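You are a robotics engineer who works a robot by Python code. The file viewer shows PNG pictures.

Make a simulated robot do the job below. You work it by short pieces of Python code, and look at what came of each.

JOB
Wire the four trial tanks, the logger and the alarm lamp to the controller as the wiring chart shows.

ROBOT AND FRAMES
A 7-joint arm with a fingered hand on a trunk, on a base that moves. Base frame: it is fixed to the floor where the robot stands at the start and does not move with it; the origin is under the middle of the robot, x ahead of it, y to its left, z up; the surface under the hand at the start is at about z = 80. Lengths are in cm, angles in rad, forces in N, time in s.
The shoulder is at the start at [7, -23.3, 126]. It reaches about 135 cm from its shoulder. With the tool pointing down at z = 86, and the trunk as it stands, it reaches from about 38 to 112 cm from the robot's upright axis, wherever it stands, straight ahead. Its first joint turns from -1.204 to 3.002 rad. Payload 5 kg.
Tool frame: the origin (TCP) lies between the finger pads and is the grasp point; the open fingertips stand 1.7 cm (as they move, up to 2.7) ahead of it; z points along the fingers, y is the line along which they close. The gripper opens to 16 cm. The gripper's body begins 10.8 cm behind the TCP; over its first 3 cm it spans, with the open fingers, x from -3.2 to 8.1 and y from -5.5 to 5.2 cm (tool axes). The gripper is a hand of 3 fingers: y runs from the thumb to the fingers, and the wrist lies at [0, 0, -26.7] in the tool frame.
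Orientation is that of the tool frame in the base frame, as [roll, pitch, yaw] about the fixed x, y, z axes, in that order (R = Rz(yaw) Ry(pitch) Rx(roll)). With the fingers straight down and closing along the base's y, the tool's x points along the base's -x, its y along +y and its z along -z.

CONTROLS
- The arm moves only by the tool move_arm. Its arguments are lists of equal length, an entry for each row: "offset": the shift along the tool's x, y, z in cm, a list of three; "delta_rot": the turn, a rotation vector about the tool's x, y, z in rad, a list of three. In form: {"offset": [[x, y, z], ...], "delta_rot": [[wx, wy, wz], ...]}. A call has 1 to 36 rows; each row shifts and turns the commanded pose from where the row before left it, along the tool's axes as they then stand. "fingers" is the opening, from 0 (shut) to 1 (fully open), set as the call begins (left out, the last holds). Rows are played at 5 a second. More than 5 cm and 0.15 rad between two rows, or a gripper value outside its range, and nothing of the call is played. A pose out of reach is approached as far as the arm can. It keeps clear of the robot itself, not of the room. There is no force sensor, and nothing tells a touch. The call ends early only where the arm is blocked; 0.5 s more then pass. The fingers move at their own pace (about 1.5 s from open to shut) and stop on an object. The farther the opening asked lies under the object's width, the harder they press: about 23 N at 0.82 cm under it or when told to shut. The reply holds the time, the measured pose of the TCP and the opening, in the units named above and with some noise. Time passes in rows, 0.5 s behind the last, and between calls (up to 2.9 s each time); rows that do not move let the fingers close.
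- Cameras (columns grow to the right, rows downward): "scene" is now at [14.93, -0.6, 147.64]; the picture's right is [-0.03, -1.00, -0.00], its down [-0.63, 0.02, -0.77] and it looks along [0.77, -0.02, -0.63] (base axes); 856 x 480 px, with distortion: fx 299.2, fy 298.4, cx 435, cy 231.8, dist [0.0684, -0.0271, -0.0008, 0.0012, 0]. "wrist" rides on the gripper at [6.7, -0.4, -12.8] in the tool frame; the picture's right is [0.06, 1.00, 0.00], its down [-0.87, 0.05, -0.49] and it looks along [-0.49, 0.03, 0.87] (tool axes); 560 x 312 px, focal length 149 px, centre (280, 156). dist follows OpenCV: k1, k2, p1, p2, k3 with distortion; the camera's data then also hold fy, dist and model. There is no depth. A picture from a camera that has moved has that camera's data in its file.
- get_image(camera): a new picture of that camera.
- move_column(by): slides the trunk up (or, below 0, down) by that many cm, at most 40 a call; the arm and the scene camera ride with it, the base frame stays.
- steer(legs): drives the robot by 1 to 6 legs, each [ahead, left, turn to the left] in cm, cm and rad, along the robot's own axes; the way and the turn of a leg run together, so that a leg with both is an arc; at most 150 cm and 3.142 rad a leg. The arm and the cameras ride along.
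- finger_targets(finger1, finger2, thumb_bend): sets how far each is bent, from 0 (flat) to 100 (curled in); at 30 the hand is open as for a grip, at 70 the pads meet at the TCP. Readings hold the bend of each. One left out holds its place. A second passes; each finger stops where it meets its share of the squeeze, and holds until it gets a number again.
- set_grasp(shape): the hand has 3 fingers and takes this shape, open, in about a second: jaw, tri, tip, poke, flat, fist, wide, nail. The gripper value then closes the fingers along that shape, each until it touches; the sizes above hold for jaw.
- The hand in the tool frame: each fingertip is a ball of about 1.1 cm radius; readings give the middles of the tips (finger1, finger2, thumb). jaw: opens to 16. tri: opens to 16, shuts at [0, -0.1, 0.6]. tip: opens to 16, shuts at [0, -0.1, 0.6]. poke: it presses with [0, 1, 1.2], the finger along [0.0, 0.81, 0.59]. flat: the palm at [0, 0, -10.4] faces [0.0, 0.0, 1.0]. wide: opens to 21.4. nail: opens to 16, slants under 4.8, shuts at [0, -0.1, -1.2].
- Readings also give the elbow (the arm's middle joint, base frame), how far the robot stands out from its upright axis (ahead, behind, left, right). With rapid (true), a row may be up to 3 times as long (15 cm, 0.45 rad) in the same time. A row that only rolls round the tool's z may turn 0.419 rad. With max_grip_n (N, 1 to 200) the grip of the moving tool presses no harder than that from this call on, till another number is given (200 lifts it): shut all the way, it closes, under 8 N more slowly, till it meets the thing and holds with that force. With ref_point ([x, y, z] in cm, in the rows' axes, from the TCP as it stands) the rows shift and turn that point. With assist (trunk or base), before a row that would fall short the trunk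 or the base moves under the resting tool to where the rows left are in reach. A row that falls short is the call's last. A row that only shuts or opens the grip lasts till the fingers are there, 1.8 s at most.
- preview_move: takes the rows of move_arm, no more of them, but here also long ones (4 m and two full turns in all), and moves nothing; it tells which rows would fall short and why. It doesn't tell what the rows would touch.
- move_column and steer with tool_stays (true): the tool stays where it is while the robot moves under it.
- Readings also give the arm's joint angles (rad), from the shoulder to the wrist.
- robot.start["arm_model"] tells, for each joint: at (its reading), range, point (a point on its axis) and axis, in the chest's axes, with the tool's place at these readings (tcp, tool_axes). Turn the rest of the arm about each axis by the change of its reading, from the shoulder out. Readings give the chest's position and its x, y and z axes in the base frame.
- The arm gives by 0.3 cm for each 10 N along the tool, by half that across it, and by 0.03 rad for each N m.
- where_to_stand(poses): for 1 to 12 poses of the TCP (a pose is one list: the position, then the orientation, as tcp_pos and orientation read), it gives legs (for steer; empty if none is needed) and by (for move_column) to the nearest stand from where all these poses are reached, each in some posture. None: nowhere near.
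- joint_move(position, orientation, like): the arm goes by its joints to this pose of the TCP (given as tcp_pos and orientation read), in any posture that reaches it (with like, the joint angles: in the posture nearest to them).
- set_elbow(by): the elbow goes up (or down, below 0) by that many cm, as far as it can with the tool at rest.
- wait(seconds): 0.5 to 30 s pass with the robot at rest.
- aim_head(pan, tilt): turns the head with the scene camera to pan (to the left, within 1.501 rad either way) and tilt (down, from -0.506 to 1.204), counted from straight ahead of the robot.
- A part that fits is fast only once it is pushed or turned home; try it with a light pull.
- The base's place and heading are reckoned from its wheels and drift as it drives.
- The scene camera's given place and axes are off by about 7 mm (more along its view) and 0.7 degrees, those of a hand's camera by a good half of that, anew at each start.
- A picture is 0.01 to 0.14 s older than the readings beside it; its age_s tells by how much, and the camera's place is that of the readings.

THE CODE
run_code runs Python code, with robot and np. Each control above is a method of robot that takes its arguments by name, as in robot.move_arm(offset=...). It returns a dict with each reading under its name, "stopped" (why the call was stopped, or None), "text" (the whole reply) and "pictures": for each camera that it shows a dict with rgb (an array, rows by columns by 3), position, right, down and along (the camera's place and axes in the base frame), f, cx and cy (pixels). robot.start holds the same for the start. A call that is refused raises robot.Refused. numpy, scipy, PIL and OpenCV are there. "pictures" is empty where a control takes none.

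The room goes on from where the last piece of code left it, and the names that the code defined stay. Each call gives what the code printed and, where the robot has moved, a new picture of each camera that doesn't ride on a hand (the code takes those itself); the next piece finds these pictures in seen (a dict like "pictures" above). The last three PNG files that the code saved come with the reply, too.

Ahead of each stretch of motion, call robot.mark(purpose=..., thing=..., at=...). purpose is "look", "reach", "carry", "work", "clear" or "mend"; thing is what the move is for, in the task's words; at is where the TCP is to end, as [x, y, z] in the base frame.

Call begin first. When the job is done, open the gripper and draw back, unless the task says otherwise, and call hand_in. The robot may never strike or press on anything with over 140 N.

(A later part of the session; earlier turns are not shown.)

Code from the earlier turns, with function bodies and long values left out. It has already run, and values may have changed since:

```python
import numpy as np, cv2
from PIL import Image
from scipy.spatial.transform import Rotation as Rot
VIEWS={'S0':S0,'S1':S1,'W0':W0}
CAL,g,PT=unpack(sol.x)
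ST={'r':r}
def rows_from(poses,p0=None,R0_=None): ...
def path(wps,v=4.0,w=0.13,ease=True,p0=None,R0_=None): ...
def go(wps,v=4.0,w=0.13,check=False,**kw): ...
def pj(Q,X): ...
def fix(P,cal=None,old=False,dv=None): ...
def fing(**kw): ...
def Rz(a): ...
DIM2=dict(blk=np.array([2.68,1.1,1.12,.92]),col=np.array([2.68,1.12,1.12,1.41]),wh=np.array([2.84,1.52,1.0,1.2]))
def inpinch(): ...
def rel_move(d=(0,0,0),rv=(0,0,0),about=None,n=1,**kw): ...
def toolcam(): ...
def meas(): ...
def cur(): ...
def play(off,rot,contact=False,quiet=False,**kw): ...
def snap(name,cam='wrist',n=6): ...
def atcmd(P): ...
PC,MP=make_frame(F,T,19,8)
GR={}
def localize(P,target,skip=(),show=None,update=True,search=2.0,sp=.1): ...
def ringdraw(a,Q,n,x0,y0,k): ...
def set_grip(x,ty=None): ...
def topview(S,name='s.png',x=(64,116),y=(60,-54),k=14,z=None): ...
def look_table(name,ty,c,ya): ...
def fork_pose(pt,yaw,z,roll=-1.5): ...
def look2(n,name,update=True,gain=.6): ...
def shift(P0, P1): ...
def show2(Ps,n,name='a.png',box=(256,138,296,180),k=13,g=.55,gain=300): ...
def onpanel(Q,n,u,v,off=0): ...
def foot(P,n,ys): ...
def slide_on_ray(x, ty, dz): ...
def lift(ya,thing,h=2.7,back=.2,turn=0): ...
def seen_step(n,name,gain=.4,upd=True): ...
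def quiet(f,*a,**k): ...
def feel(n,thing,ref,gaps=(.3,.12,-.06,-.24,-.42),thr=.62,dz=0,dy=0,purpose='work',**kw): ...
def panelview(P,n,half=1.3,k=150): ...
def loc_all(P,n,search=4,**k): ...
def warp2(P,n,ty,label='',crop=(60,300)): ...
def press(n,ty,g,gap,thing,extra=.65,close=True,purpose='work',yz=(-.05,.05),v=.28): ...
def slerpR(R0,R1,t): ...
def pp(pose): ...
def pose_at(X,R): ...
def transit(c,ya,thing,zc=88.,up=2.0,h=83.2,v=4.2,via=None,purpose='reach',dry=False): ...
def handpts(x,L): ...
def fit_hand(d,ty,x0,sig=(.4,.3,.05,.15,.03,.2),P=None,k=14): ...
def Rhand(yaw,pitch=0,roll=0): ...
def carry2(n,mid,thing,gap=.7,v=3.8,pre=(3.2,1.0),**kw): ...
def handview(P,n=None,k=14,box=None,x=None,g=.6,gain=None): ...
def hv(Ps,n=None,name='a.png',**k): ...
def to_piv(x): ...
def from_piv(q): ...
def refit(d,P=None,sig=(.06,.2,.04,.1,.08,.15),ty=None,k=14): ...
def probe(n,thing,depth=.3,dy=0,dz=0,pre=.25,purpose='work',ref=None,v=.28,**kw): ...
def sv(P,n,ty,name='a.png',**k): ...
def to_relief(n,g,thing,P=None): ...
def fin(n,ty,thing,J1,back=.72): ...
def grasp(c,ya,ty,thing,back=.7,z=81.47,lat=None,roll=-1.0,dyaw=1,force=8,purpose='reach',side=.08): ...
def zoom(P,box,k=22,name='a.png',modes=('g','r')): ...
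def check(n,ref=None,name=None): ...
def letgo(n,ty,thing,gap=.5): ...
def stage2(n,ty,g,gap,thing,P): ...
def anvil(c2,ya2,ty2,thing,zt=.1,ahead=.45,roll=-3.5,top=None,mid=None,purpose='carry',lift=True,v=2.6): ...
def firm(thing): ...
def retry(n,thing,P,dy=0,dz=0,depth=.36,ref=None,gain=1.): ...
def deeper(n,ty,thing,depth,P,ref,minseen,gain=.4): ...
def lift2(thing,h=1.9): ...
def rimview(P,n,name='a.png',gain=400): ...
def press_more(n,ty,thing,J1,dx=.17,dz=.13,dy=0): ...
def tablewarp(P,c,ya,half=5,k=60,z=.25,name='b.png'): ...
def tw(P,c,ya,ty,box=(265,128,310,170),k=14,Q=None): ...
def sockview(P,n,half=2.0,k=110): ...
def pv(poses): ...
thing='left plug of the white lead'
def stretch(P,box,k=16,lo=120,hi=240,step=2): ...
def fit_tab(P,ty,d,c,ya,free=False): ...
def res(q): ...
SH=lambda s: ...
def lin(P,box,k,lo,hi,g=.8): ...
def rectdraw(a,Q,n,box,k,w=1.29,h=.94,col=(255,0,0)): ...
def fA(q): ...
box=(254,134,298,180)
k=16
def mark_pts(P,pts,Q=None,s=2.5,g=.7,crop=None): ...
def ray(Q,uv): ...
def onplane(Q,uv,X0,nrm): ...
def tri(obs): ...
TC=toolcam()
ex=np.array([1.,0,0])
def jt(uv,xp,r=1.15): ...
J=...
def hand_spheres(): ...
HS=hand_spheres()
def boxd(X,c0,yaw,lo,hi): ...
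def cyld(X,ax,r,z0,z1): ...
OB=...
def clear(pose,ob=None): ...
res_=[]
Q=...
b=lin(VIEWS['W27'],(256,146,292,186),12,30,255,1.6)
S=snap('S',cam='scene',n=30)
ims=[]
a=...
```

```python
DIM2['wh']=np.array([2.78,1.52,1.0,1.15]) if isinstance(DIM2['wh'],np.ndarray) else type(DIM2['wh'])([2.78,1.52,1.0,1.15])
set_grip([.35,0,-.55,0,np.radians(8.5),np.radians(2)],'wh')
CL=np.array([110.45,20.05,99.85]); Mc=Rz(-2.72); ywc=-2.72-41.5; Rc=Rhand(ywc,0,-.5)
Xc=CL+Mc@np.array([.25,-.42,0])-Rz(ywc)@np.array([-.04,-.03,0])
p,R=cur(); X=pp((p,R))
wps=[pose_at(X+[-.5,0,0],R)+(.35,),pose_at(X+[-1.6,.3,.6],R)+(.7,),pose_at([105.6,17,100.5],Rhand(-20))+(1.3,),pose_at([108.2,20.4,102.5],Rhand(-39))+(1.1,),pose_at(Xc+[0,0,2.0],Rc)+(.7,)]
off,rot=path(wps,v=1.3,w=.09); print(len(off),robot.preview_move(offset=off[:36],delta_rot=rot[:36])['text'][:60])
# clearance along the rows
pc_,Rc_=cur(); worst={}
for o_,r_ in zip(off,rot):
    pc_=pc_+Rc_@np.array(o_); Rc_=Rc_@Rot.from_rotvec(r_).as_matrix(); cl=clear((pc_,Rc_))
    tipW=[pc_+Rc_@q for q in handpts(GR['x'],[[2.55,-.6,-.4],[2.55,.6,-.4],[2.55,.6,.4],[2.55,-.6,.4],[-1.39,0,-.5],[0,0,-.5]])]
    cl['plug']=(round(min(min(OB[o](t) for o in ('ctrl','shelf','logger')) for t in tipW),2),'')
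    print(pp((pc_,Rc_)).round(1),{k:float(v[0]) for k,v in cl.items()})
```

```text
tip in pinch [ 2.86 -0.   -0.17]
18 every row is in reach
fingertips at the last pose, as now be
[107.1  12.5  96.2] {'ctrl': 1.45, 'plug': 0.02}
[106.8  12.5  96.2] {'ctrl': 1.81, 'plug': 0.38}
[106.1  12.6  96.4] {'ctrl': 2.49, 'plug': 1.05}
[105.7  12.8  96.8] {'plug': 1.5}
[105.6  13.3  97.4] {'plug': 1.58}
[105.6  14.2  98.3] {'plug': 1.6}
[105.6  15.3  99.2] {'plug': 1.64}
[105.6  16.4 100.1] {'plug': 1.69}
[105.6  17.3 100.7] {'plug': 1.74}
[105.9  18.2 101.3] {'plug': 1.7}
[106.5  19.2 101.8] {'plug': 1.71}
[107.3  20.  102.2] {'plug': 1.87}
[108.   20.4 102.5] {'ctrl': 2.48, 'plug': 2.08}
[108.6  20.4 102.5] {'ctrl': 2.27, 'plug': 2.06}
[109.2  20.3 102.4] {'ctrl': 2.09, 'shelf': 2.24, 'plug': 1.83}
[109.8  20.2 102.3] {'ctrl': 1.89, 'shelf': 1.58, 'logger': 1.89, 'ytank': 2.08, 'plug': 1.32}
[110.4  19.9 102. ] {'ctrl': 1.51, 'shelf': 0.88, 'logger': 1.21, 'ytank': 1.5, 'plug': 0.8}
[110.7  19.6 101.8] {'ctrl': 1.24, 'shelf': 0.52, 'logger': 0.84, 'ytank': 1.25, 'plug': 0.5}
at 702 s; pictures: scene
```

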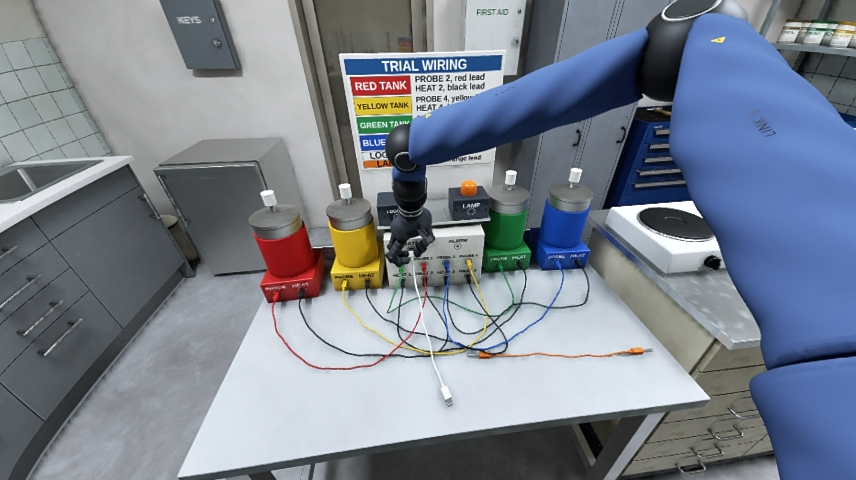

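```python
robot.mark(purpose='mend',thing=thing,at=wps[-1][0].round(1).tolist())
play(off,rot)
H=snap('cH',n=16); print(inpinch().tolist())
Q=fix(atcmd(H)); box=(250,118,312,182); k=11
a=lin(H,box,k,0,255,1.2)
def line3(a,Q,A_,B_,box,k,col=(255,0,0),N=30):
    for u in pj(Q,np.linspace(A_,B_,N)): cv2.circle(a,(int((u[0]-box[0]+.5)*k),int((u[1]-box[1]+.5)*k)),1,col,-1)
b=a.copy()
for d_ in ([0,-6,0],[3,0,0],[0,0,-5]): line3(b,Q,CL,CL+Mc@np.array(d_,float),box,k)
Image.fromarray(np.hstack([a,b])).save('a.png'); Image.fromarray(mark_pts(H,{k_:PT[k_] for k_ in ('DATA','ALARM','LOG','P1','P2')},Q=Q)).save('b.png')
S=snap('S',cam='scene',n=6); topview(S)
```

```text
Traceback (most recent call last):
  File "code351", line 2, in <module>
    play(off,rot)
    ~~~~^^^^^^^^^
  File "code44", line 13, in play
    pm,Rm=meas(); dist=np.linalg.norm(p-p_); e=pm-p; er=Rot.from_matrix(Rm@R.T).as_rotvec()
          ~~~~^^
  File "code44", line 3, in meas
    p1,R1=np.array(ST['r']['tcp_pos']),Rof(ST['r']); p2,R2=pose_of(robot.get_image(camera='wrist')['pictures']['wrist'])
                                                           ~~~~~~~^^^^^^^^^^^^^^^^^^^^^^^^^^^^^^^^^^^^^^^^^^^^^^^^^^^^^^
  File "code37", line 7, in pose_of
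    R=Rc(P)@RCT.T; return np.array(P['position'])-R@OFFC,R
      ~~^^^
TypeError: 'numpy.ndarray' object is not callable
at 706 s; pictures: scene
```

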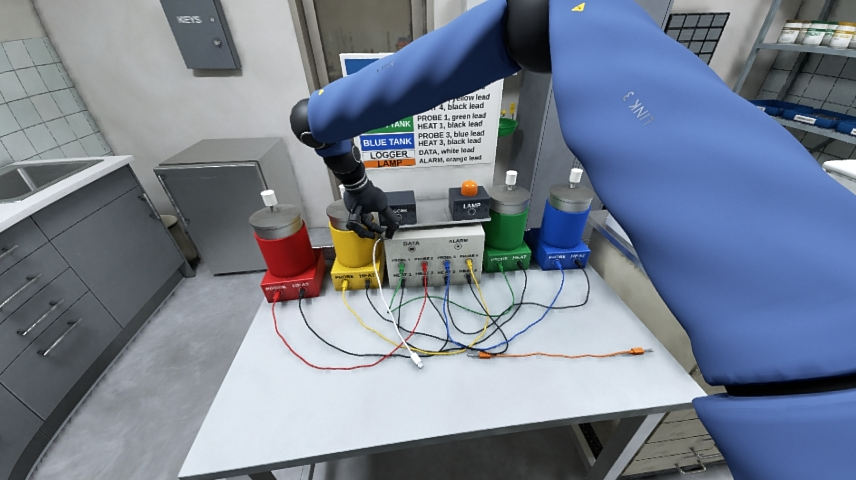

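```python
Rcor=Rc.copy()
def Rc(P): return np.array([P['right'],P['down'],P['along']],float).T
import types,re
mine={'pv','res','ray','tri','clear','J','H','Q','lin','stretch','tw','ex','TC','base','mids','pts','pad','Mc','HS','OB','CL','SH','onplane','jt','boxd','cyld','line3','rectdraw','sockview','fit_tab','mark_pts','nD','QS','Qa','Qb','QA','QT','nL','nY','ax','dep','worst','cl','Xc','ywc','ca','yc','yw','cw','cc','fw','f1','f2','am','dA','dW','dP','box','k','M','Lc','W','pt','S2','C2','C0','sg','ps','Rh','Rp','roll','xr','x0','xa','xc','xC','zs','zp','pz','fA','s','u','z','d','r','a','b','w','f','m','im','ims','lab','Pv','hand_spheres'}
def names(co):
    o=set(co.co_names)
    for c_ in co.co_consts:
        if isinstance(c_,types.CodeType): o|=names(c_)
    return o
for nm_,fn in list(globals().items()):
    if isinstance(fn,types.FunctionType):
        mm=re.findall(r'code(\d+)',fn.__code__.co_filename)
        if mm and int(mm[0])<275:
            h=names(fn.__code__)&mine
            if h: print(nm_,mm[0],h)
print(cur()[0], meas()[0], np.degrees(Rot.from_matrix(meas()[1]@cur()[1].T).as_rotvec()).round(2), wps[-1][0], ST['r']['tcp_pos'])
```

```text
onz 2 {'ray'}
onx 2 {'ray'}
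ontoolx 16 {'ray'}
carry 121 {'C0'}
onpanel 128 {'ray'}
loc_all 164 {'clear'}
sv 180 {'sockview'}
[106.478  12.08   96.525] [109.815  19.945 102.382] [ -1.63  -1.85 -44.92] [109.905  19.914 102.177] [109.83, 19.88, 102.45]
at 706 s; pictures: none, as the robot has not moved
```

```python
ST['cmd']=(wps[-1][0].copy(),wps[-1][1].copy())
print(np.mean([meas()[0] for _ in range(3)],0)-cur()[0], inpinch().tolist())
Hc=snap('cH',n=16)
Q=fix(atcmd(Hc)); box=(250,118,312,182); k=11
a=lin(Hc,box,k,0,255,1.2)
def line3(a,Q,A_,B_,box,k,col=(255,0,0),N=30):
    for u in pj(Q,np.linspace(A_,B_,N)): cv2.circle(a,(int((u[0]-box[0]+.5)*k),int((u[1]-box[1]+.5)*k)),1,col,-1)
b=a.copy()
for d_ in ([0,-6,0],[3,0,0],[0,0,-5]): line3(b,Q,CL,CL+Mc@np.array(d_,float),box,k)
Image.fromarray(np.hstack([a,b])).save('a.png'); Image.fromarray(mark_pts(Hc,{k_:PT[k_] for k_ in ('DATA','ALARM','LOG','P1','P2')},Q=Q)).save('b.png')
S=snap('S',cam='scene',n=6); topview(S)
```

```text
[-0.09   0.031  0.204] [[-3.55, 1.75, 0.53], [0.05, 1.74, 0.21], [-0.12, -1.79, 0.17]]
at 706 s; pictures: a.png, b.png, s.png
```

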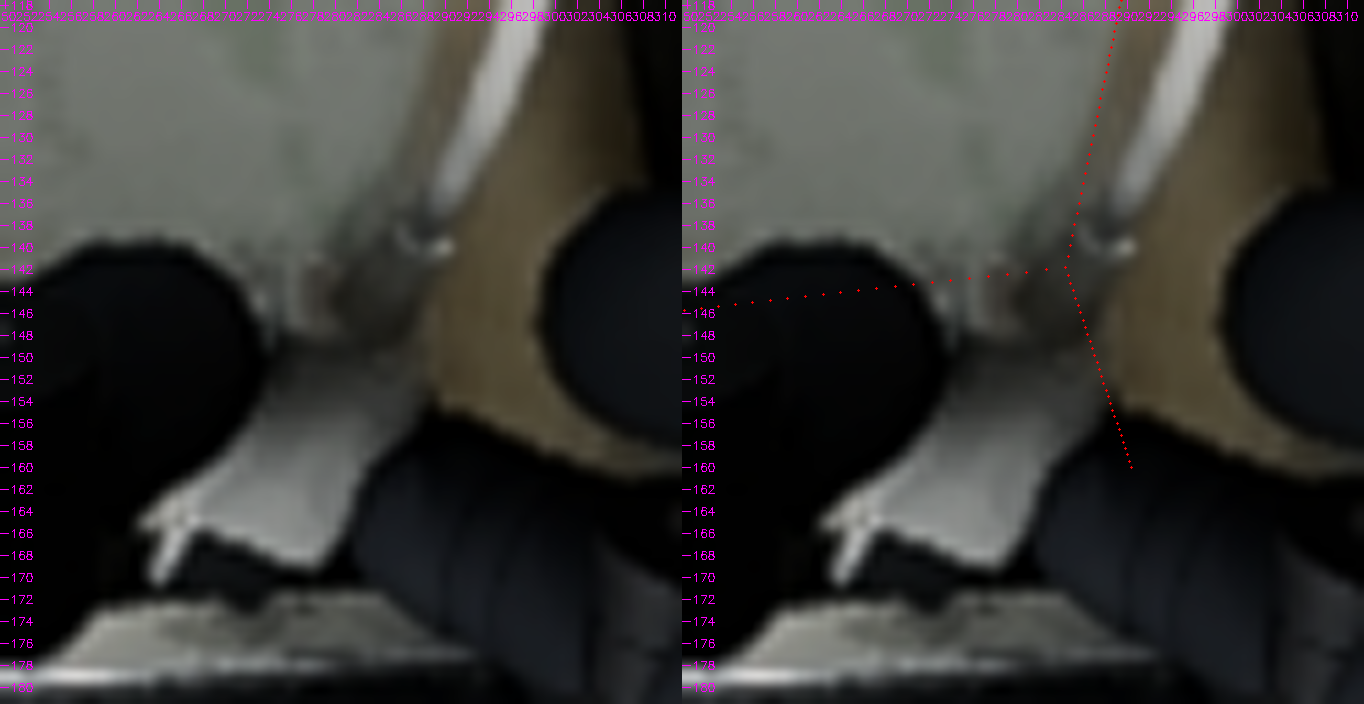

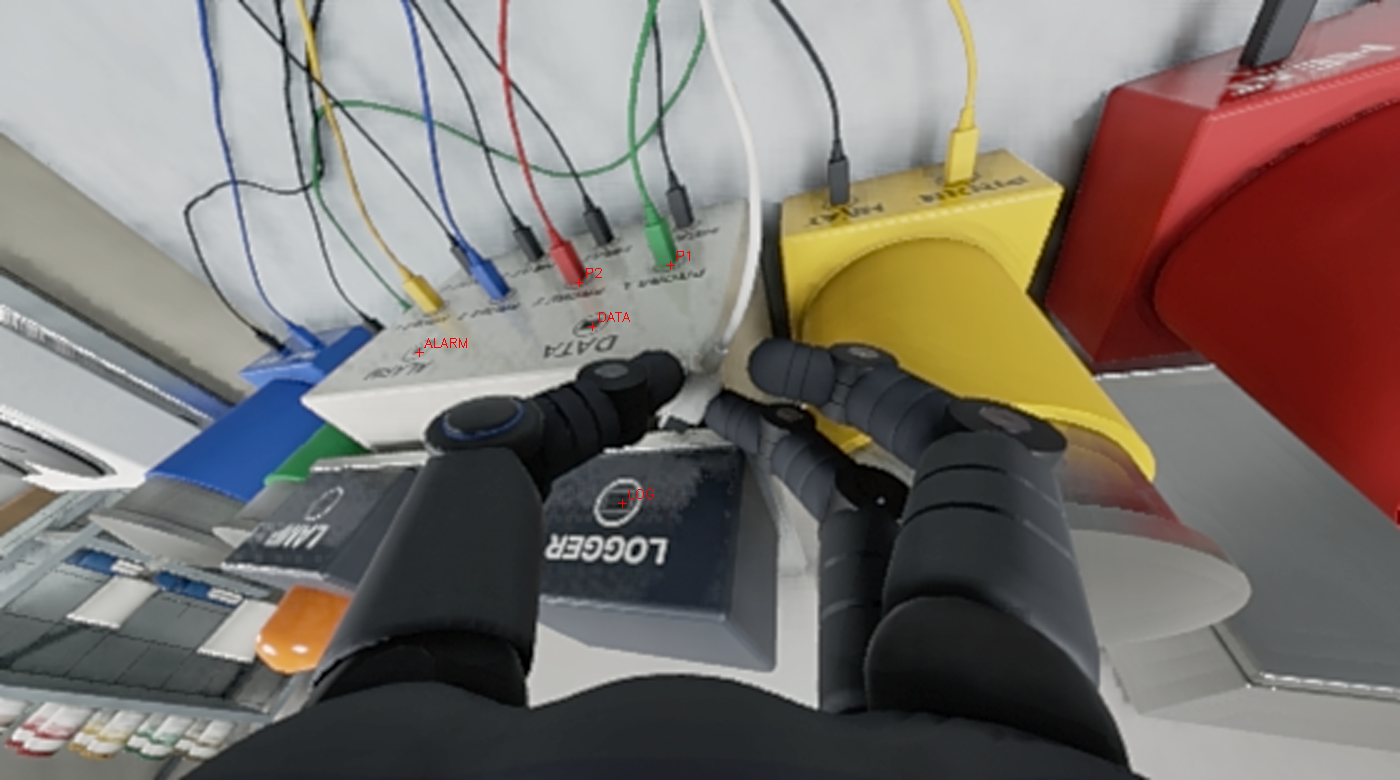

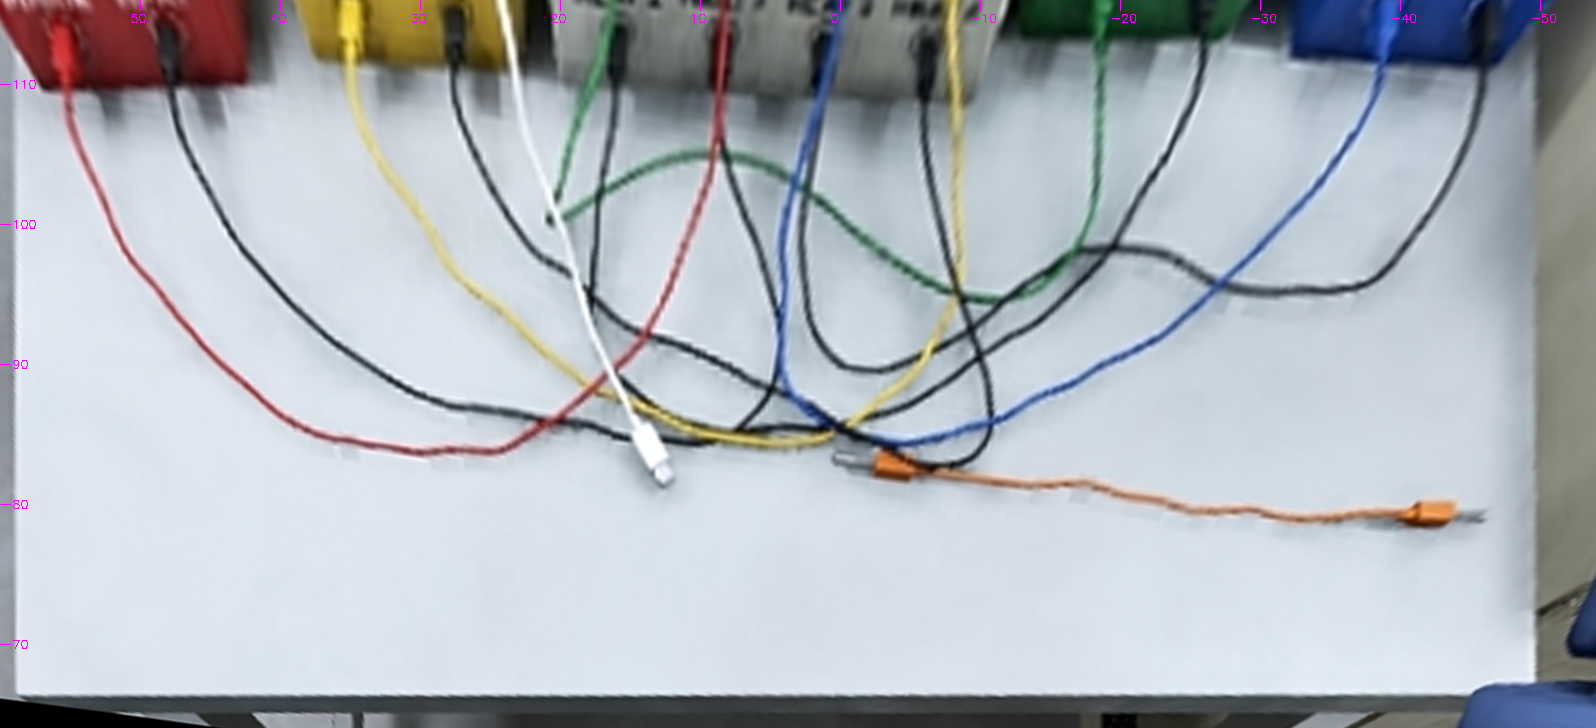

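```python
Hc=snap('cH',n=30); pose=localize(Hc,'DATA',update=False,search=3,sp=.2); print(pose[0]-cur()[0], np.mean([meas()[0] for _ in range(3)],0)-cur()[0])
Q=Hc['Q']; box=(110,95,330,215); k=7
a=lin(Hc,box,k,0,200,.7)
for d_ in ([0,-29.8,0],[3,0,0],[0,0,-15]): line3(a,Q,CL,CL+Mc@np.array(d_,float),box,k,N=40)
for m_ in ('DATA','LOG','ALARM'): ringdraw(a,Q,m_,box[0],box[1],k)
Image.fromarray(a).save('a.png')
box=(254,122,304,180); k=14
a=lin(Hc,box,k,10,150,.8); b=a.copy()
for d_ in ([0,-6,0],[3,0,0],[0,0,-5]): line3(b,Q,CL,CL+Mc@np.array(d_,float),box,k)
Image.fromarray(np.hstack([a,b])).save('b.png')
```

```text
rings DATA 0.66(-0.0,0.0) LOG 0.94(0.6,-0.1) | seen-cmd [0.12 0.06 0.03] [-0. -0.  0.]
[0.115 0.058 0.03 ] [-0.09   0.031  0.204]
at 706 s; pictures: a.png, b.png
```

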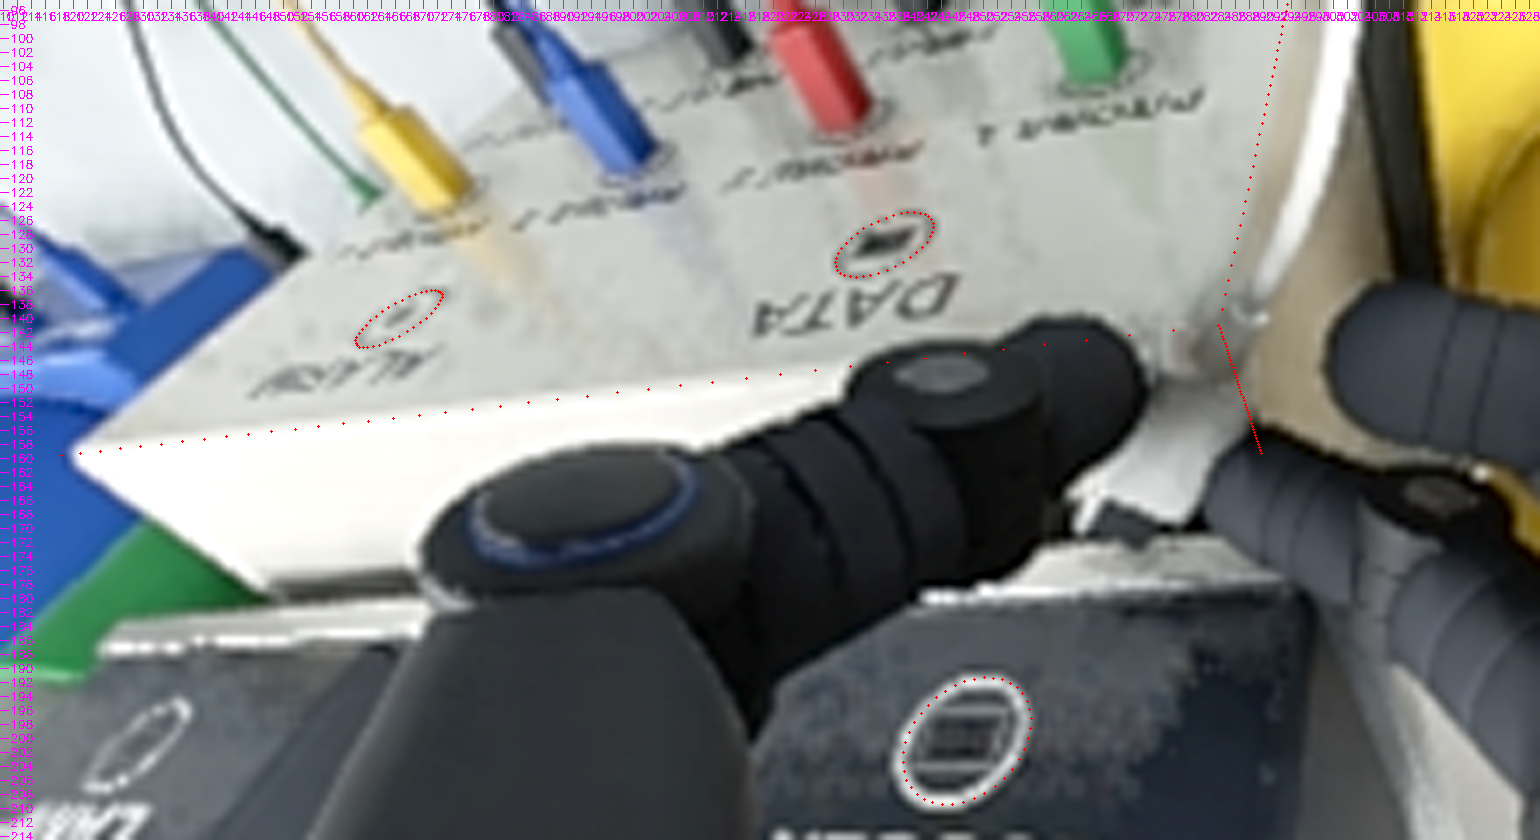

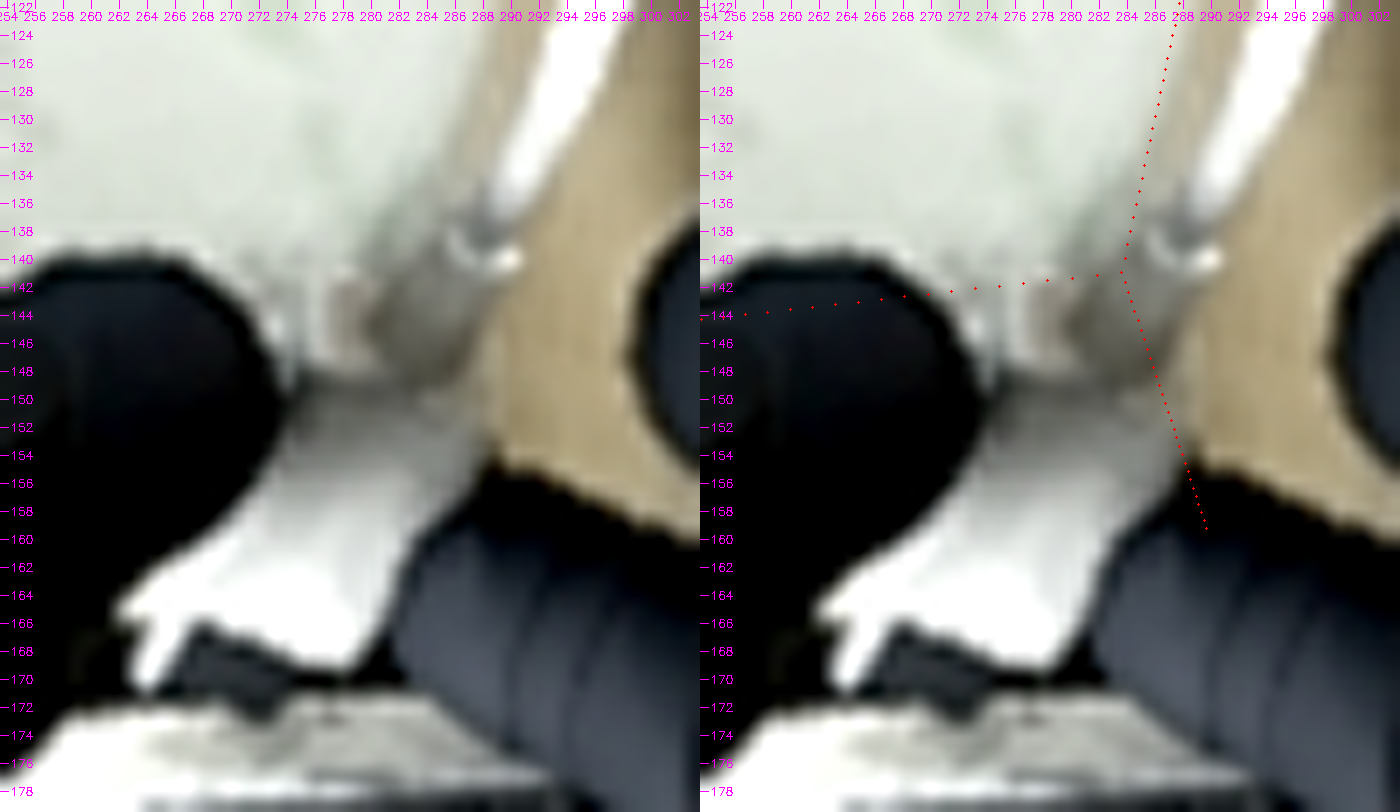

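```python
ST['cmd']=(cur()[0]+[0.02,.05,.09],cur()[1])
CL=np.array([110.47,20.23,99.95]); Xc=CL+Mc@np.array([.25,-.42,0])-Rz(ywc)@np.array([-.04,-.03,0])
tg=pose_at(Xc+[0,0,.5],Rcor); print(pp(cur()),pp(tg))
robot.mark(purpose='mend',thing=thing,at=tg[0].round(1).tolist())
go([pose_at(Xc+[0,0,1.45],Rcor)+(.3,),tg+(.2,)],v=.35,w=.1,contact=True,max_grip_n=8)
An=snap('An',n=20); pz=np.mean([pp(meas())[2]-.05 for _ in range(3)]); print('pinch z %.2f plug z in pinch %.2f'%(pz,CL[2]+.5-pz),inpinch().tolist())
box=(254,128,302,180); k=14
Image.fromarray(np.hstack([lin(p_,box,k,10,200,.7) for p_ in (Hc,An)])).save('a.png')
```

```text
[110.749  19.662 101.94 ] [110.749  19.792 100.45 ]
t 707.5 meas-cmd [-0.03 -0.01  0.42] [-0.4 -0.2  0.2] tcp [109.92  20.09 100.78] tips [[1.49, 2.94, -1.1], [-1.47, 1.5, 0.25], [0.02, -1.55, 0.37]] w 3.36 
pinch z 100.82 plug z in pinch -0.37 [[-3.55, 1.75, 0.53], [-0.0, 1.6, 0.34], [-0.12, -1.79, 0.17]]
at 708 s; pictures: scene, a.png
```

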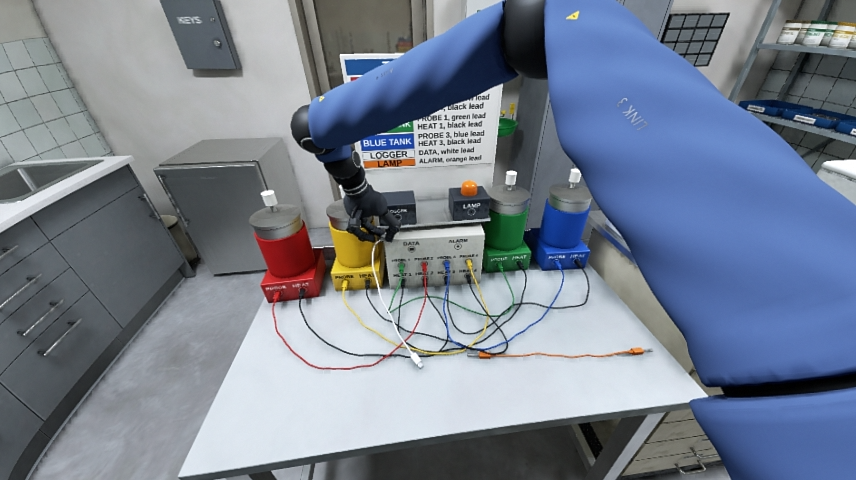

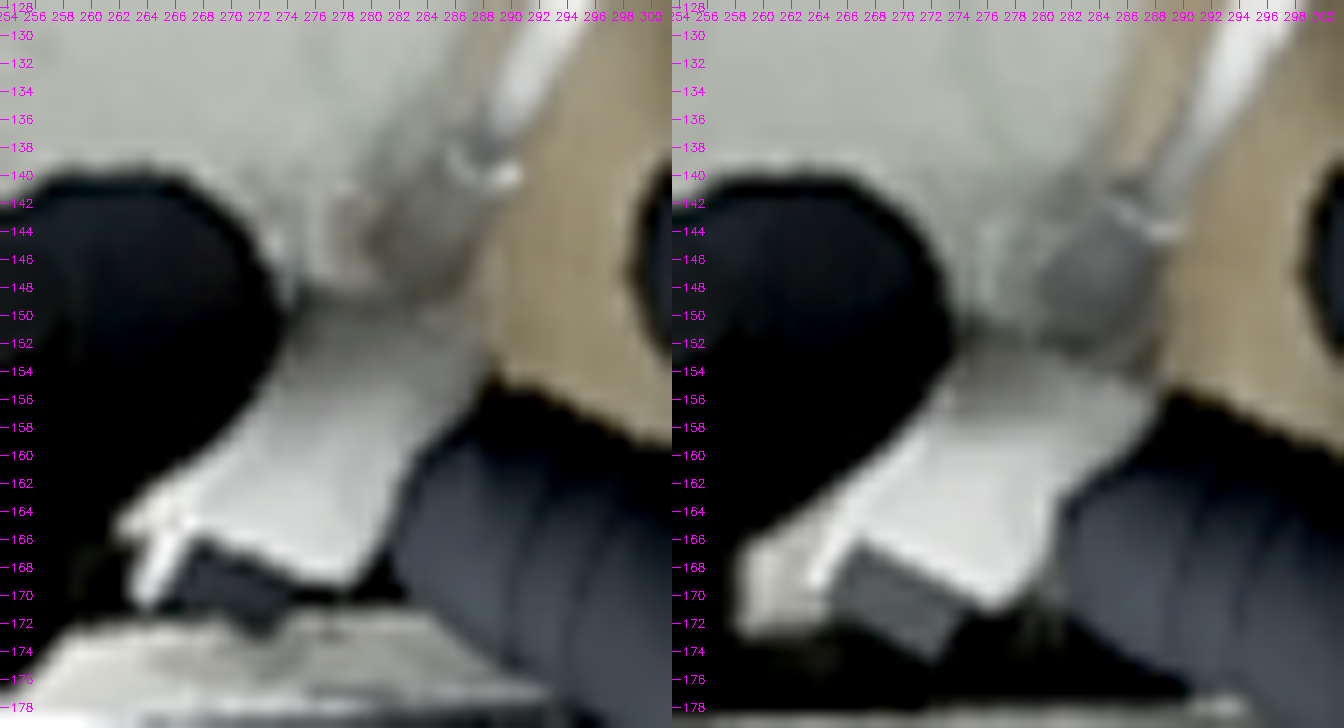

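```python
print(ST['r']['bend'])
robot.mark(purpose='mend',thing=thing,at=cur()[0].round(1).tolist())
rel_move([0,0,.02],contact=True,max_grip_n=4); fing(finger2=75)
An1=snap('An',n=20); pz=np.mean([pp(meas())[2]-.05 for _ in range(3)]); print('pinch z %.2f plug z in pinch %.2f'%(pz,CL[2]+.5-pz),inpinch().tolist())
Image.fromarray(np.hstack([lin(p_,box,k,10,200,.7) for p_ in (An,An1)])).save('a.png')
```

```text
[66.0, 69.0, 67.0]
t 707.8 meas-cmd [-0.01 -0.    0.39] [-0.5 -0.2  0.2] tcp [109.92  20.09 100.8 ] tips [[1.49, 2.94, -1.1], [-1.47, 1.5, 0.25], [0.02, -1.55, 0.37]] w 3.35 
t 709.1 bend [66.0, 69.0, 67.0] tips [[1.49, 2.94, -1.1], [-1.47, 1.35, 0.31], [0.02, -1.55, 0.37]] d 3.26 
pinch z 100.83 plug z in pinch -0.38 [[-3.55, 1.75, 0.53], [0.07, 1.46, 0.3], [-0.12, -1.79, 0.17]]
at 709 s; pictures: scene, a.png
```

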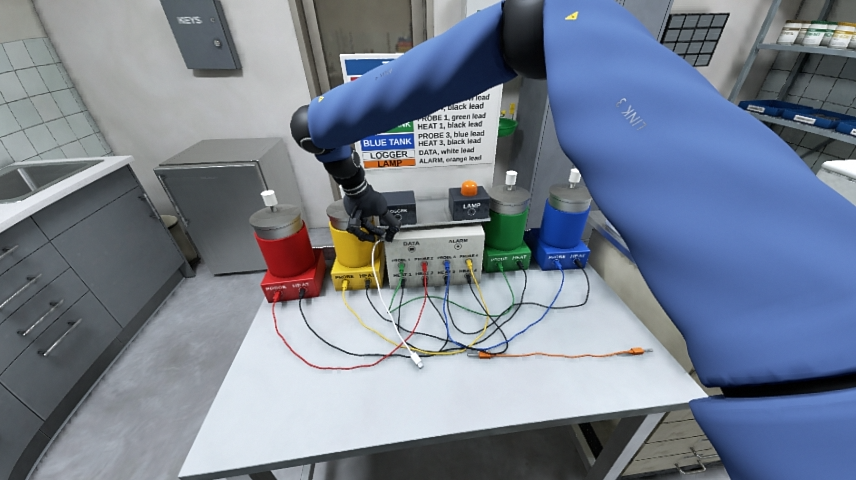

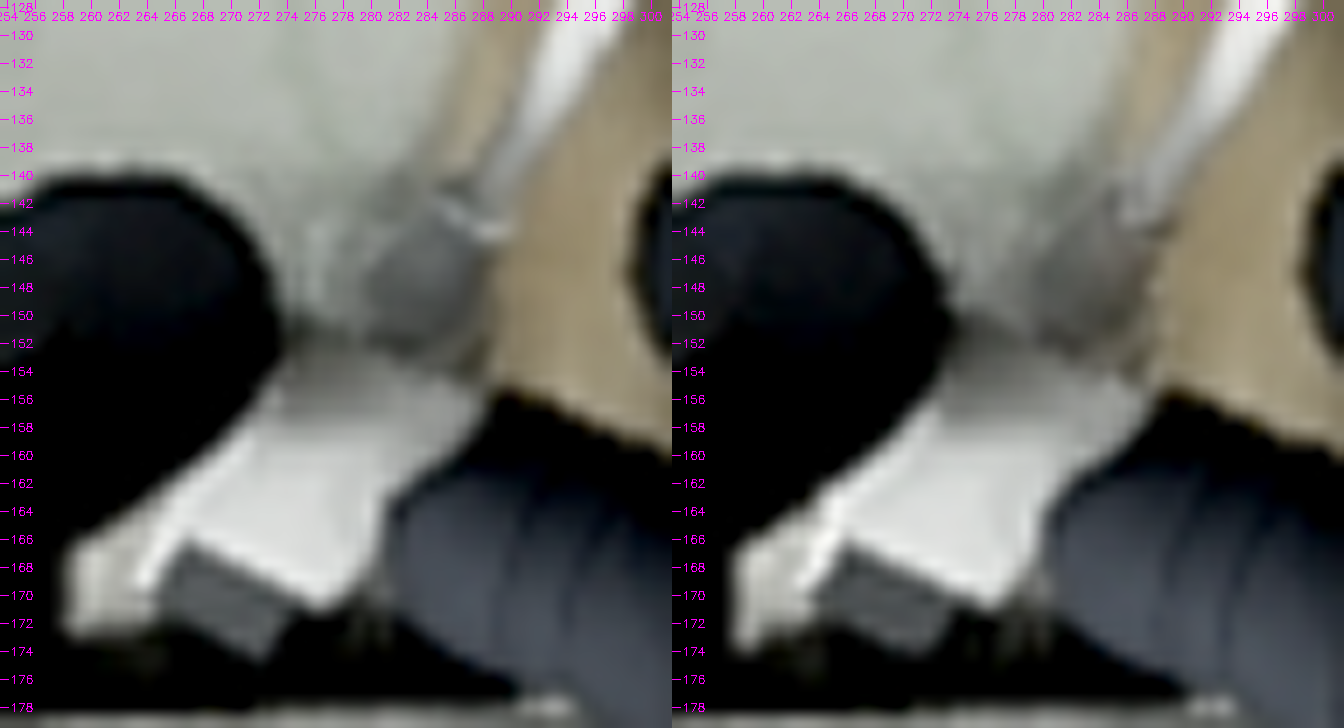

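```python
av=Rz(ywc)[:,0]; p,R=cur()
robot.mark(purpose='mend',thing=thing,at=(p+.26*av).round(1).tolist())
off,rot=rows_from([(p+.13*av,R),(p+.26*av,R)]); play(off,rot,contact=True)
An2=snap('An',n=20); pz=np.mean([pp(meas())[2]-.05 for _ in range(3)]); print('pinch z %.2f plug z in pinch %.2f'%(pz,CL[2]+.5-pz),inpinch().tolist())
Image.fromarray(np.hstack([lin(p_,box,k,10,200,.7) for p_ in (An1,An2)])).save('a.png')
```

```text
t 709.9 meas-cmd [-0.17  0.17  0.38] [-0.4 -0.   0.2] tcp [110.11  19.91 100.8 ] tips [[1.49, 2.94, -1.1], [-1.47, 1.35, 0.31], [0.02, -1.64, 0.27]] w 3.37 
pinch z 100.81 plug z in pinch -0.36 [[-3.55, 1.75, 0.53], [0.07, 1.46, 0.3], [-0.12, -1.88, 0.27]]
at 710 s; pictures: scene, a.png
```

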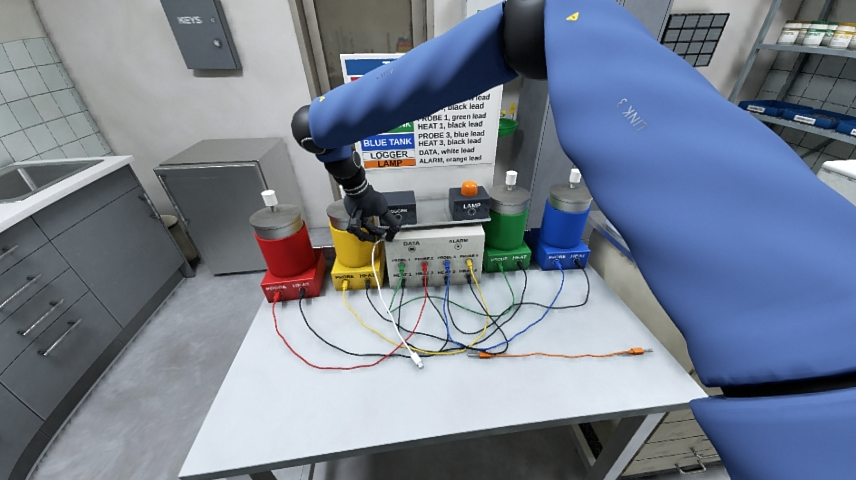

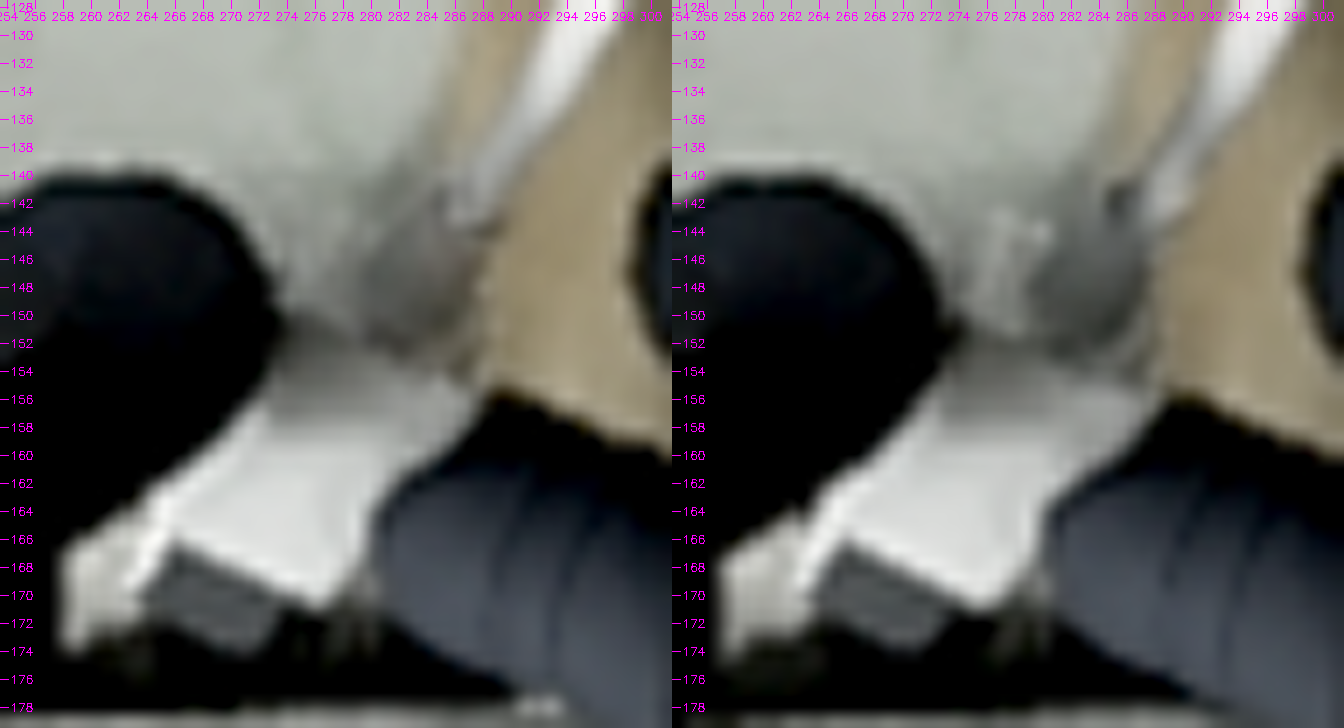

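```python
X0=pp(cur()); Xc2=CL+Mc@np.array([.03,-.1,0])-Rz(ywc)@np.array([-.03,-.2,0]); print(X0,Xc2)
tg=pose_at(Xc2+[0,0,.5],Rcor); robot.mark(purpose='mend',thing=thing,at=tg[0].round(1).tolist())
Xa=X0-.26*av
off,rot=rows_from([pose_at(Xa+[0,0,.3],Rcor),pose_at([Xa[0],Xa[1],101.15],Rcor),pose_at(Xc2+[0,0,1.2],Rcor),pose_at(Xc2+[0,0,.85],Rcor),tg]); play(off,rot,contact=True,max_grip_n=8)
An=snap('An',n=20); pz=np.mean([pp(meas())[2]-.05 for _ in range(3)]); print('pinch z %.2f plug z in pinch %.2f'%(pz,CL[2]+.5-pz),inpinch().tolist(),ST['r']['bend'])
Image.fromarray(np.hstack([lin(p_,box,k,10,200,.7) for p_ in (An2,An)])).save('a.png')
```

```text
[110.936  19.611 100.47 ] [110.656  20.251  99.95 ]
t 711.2 meas-cmd [-0.02 -0.14  0.07] [-0.2 -0.   0.1] tcp [109.83  20.55 100.78] tips [[1.49, 2.94, -1.1], [-1.47, 1.35, 0.31], [0.01, -1.77, 0.4]] w 3.54 
pinch z 100.47 plug z in pinch -0.02 [[-3.55, 1.75, 0.53], [0.07, 1.46, 0.3], [-0.02, -1.99, 0.17]] [66.0, 70.0, 67.0]
at 711 s; pictures: scene, a.png
```

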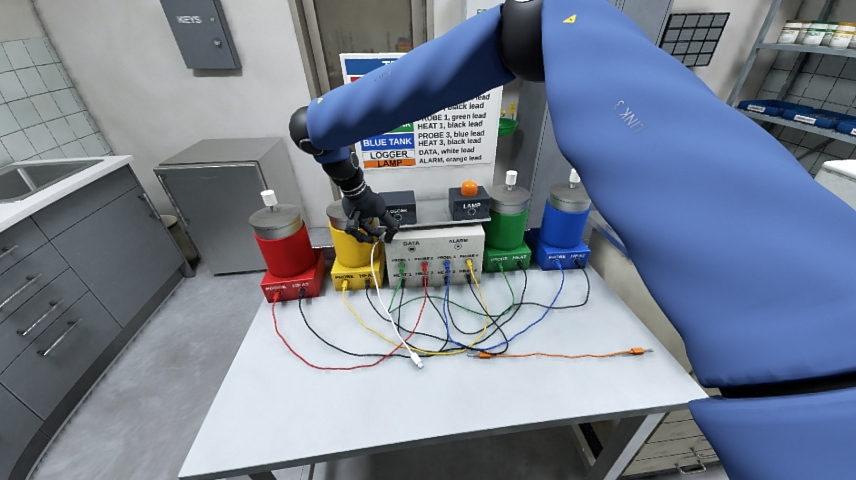

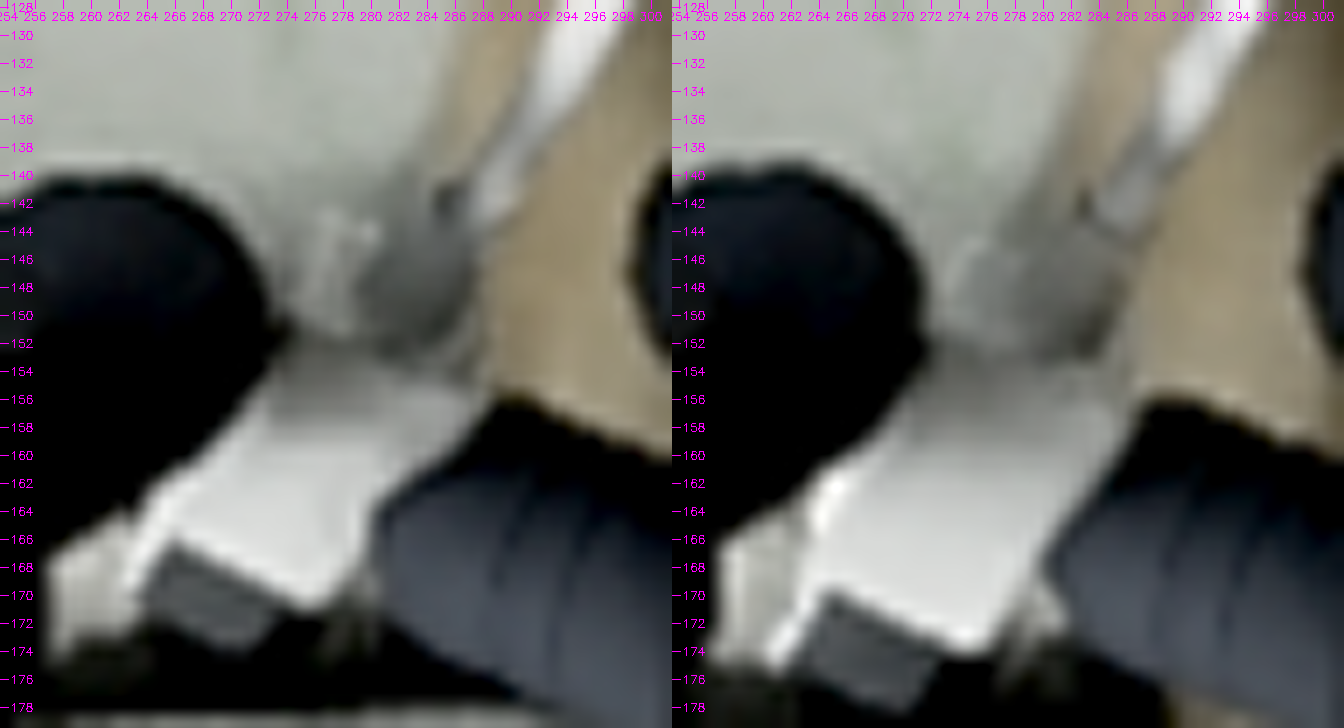

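```python
SH=lambda s:('p',1.39+.97,s*.53,.4)
dP={(-1,-1,1):(272.3,150.7),(-1,1,1):(286.2,155.7),(1,1,1):(275.1,174.3),(1,-1,1):(262.6,168.6),SH(-1):(260.9,175.0),SH(1):(269.6,178.4)}
for zpr in (.1,-.1,-.3): x=fit_hand(dP,'wh',[.4,-.2,zpr,-.03,.25,0.],sig=(1,.3,.03,.2,.3,.2),P=An)
x=fit_hand(dP,'wh',[.4,-.2,-.05,-.03,.25,0.],sig=(.15,.3,.15,.2,.3,.2),P=An); Image.fromarray(An['fitim']).save('a.png')
for pit in (0,6,10,14,18):
    for dep in (.5,.8):
        Rr=Rz(-2.72+2)@Rot.from_euler('y',pit,degrees=True).as_matrix()@MP.T
        X=PT['DATA']+Mc@np.array([-2.9+dep,0,0]); print(pit,dep,clear(pose_at(X,Rr)))
```

```text
in hand [ 0.59 -0.23  0.1 ] [ 1.7 11.5  0. ] sd [0.04 0.03 0.03] [0.6 0.9 2.2] res [ 0.  -0.5  0.1  0.4 -0.1 -0.2 -0.4  0.5  0.2 -0.   0.2 -0.1]
in hand [ 0.83 -0.17 -0.1 ] [ 1.4 12.8  0.2] sd [0.05 0.03 0.03] [0.6 1.  2.3] res [ 0.2 -0.5 -0.1  0.4 -0.2 -0.3 -0.3  0.5  0.3 -0.   0.1 -0.1]
in hand [ 1.06 -0.1  -0.3 ] [ 1.1 14.2  0.3] sd [0.05 0.03 0.03] [0.7 1.  2.4] res [ 0.3 -0.4 -0.3  0.3 -0.3 -0.3 -0.1  0.5  0.4  0.   0.  -0.1]
in hand [ 0.58 -0.23  0.1 ] [ 1.7 11.5  0. ] sd [0.11 0.04 0.09] [0.6 1.1 2.2] res [ 0.1 -0.5  0.1  0.4 -0.1 -0.2 -0.4  0.5  0.2 -0.1  0.2 -0.2]
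0 0.5 {'ctrl': (np.float64(1.14), 'th1')}
0 0.8 {'ctrl': (np.float64(0.84), 'th1')}
6 0.5 {'ctrl': (np.float64(0.71), 'th1')}
6 0.8 {'ctrl': (np.float64(0.42), 'th1')}
10 0.5 {'ctrl': (np.float64(0.41), 'th1')}
10 0.8 {'ctrl': (np.float64(0.12), 'th1')}
14 0.5 {'ctrl': (np.float64(0.11), 'th1')}
14 0.8 {'ctrl': (np.float64(-0.18), 'th1')}
18 0.5 {'ctrl': (np.float64(-0.2), 'th1'), 'logger': (np.float64(2.08), 'palm')}
18 0.8 {'ctrl': (np.float64(-0.48), 'th1'), 'logger': (np.float64(1.79), 'palm')}
at 711 s; pictures: a.png
```

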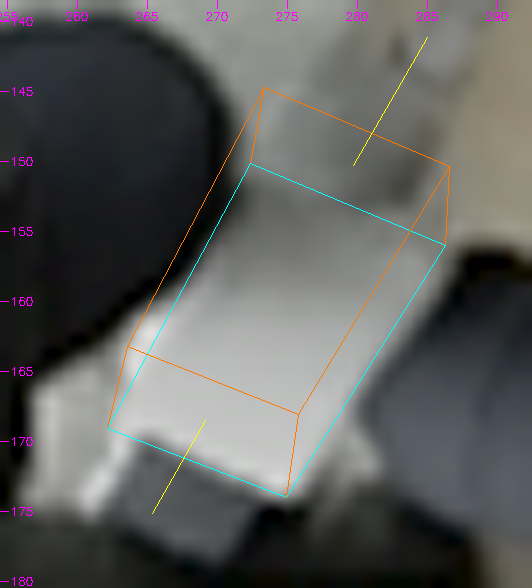

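```python
p,R=cur(); robot.mark(purpose='mend',thing=thing,at=(p+.25*av-[0,0,.14]).round(1).tolist())
off,rot=rows_from([(p+.05*av-[0,0,.07],R),(p+.15*av-[0,0,.11],R),(p+.25*av-[0,0,.14],R)]); play(off,rot,contact=True)
An1=snap('An',n=20); pz=np.mean([pp(meas())[2]-.05 for _ in range(3)]); print('pinch z %.2f plug z in pinch %.2f'%(pz,CL[2]+.5-pz),inpinch().tolist(),ST['r']['bend'])
box=(254,134,302,184); Image.fromarray(np.hstack([lin(p_,box,k,10,200,.7) for p_ in (An,An1)])).save('a.png')
```

```text
t 712.2 meas-cmd [-0.04  0.13  0.15] [-0.2 -0.   0.2] tcp [110.01  20.38 100.64] tips [[1.49, 2.94, -1.1], [-1.47, 1.35, 0.31], [0.01, -1.77, 0.4]] w 3.53 
pinch z 100.41 plug z in pinch 0.04 [[-3.55, 1.75, 0.53], [0.07, 1.46, 0.3], [-0.02, -1.99, 0.17]] [66.0, 70.0, 67.0]
at 712 s; pictures: scene, a.png
```

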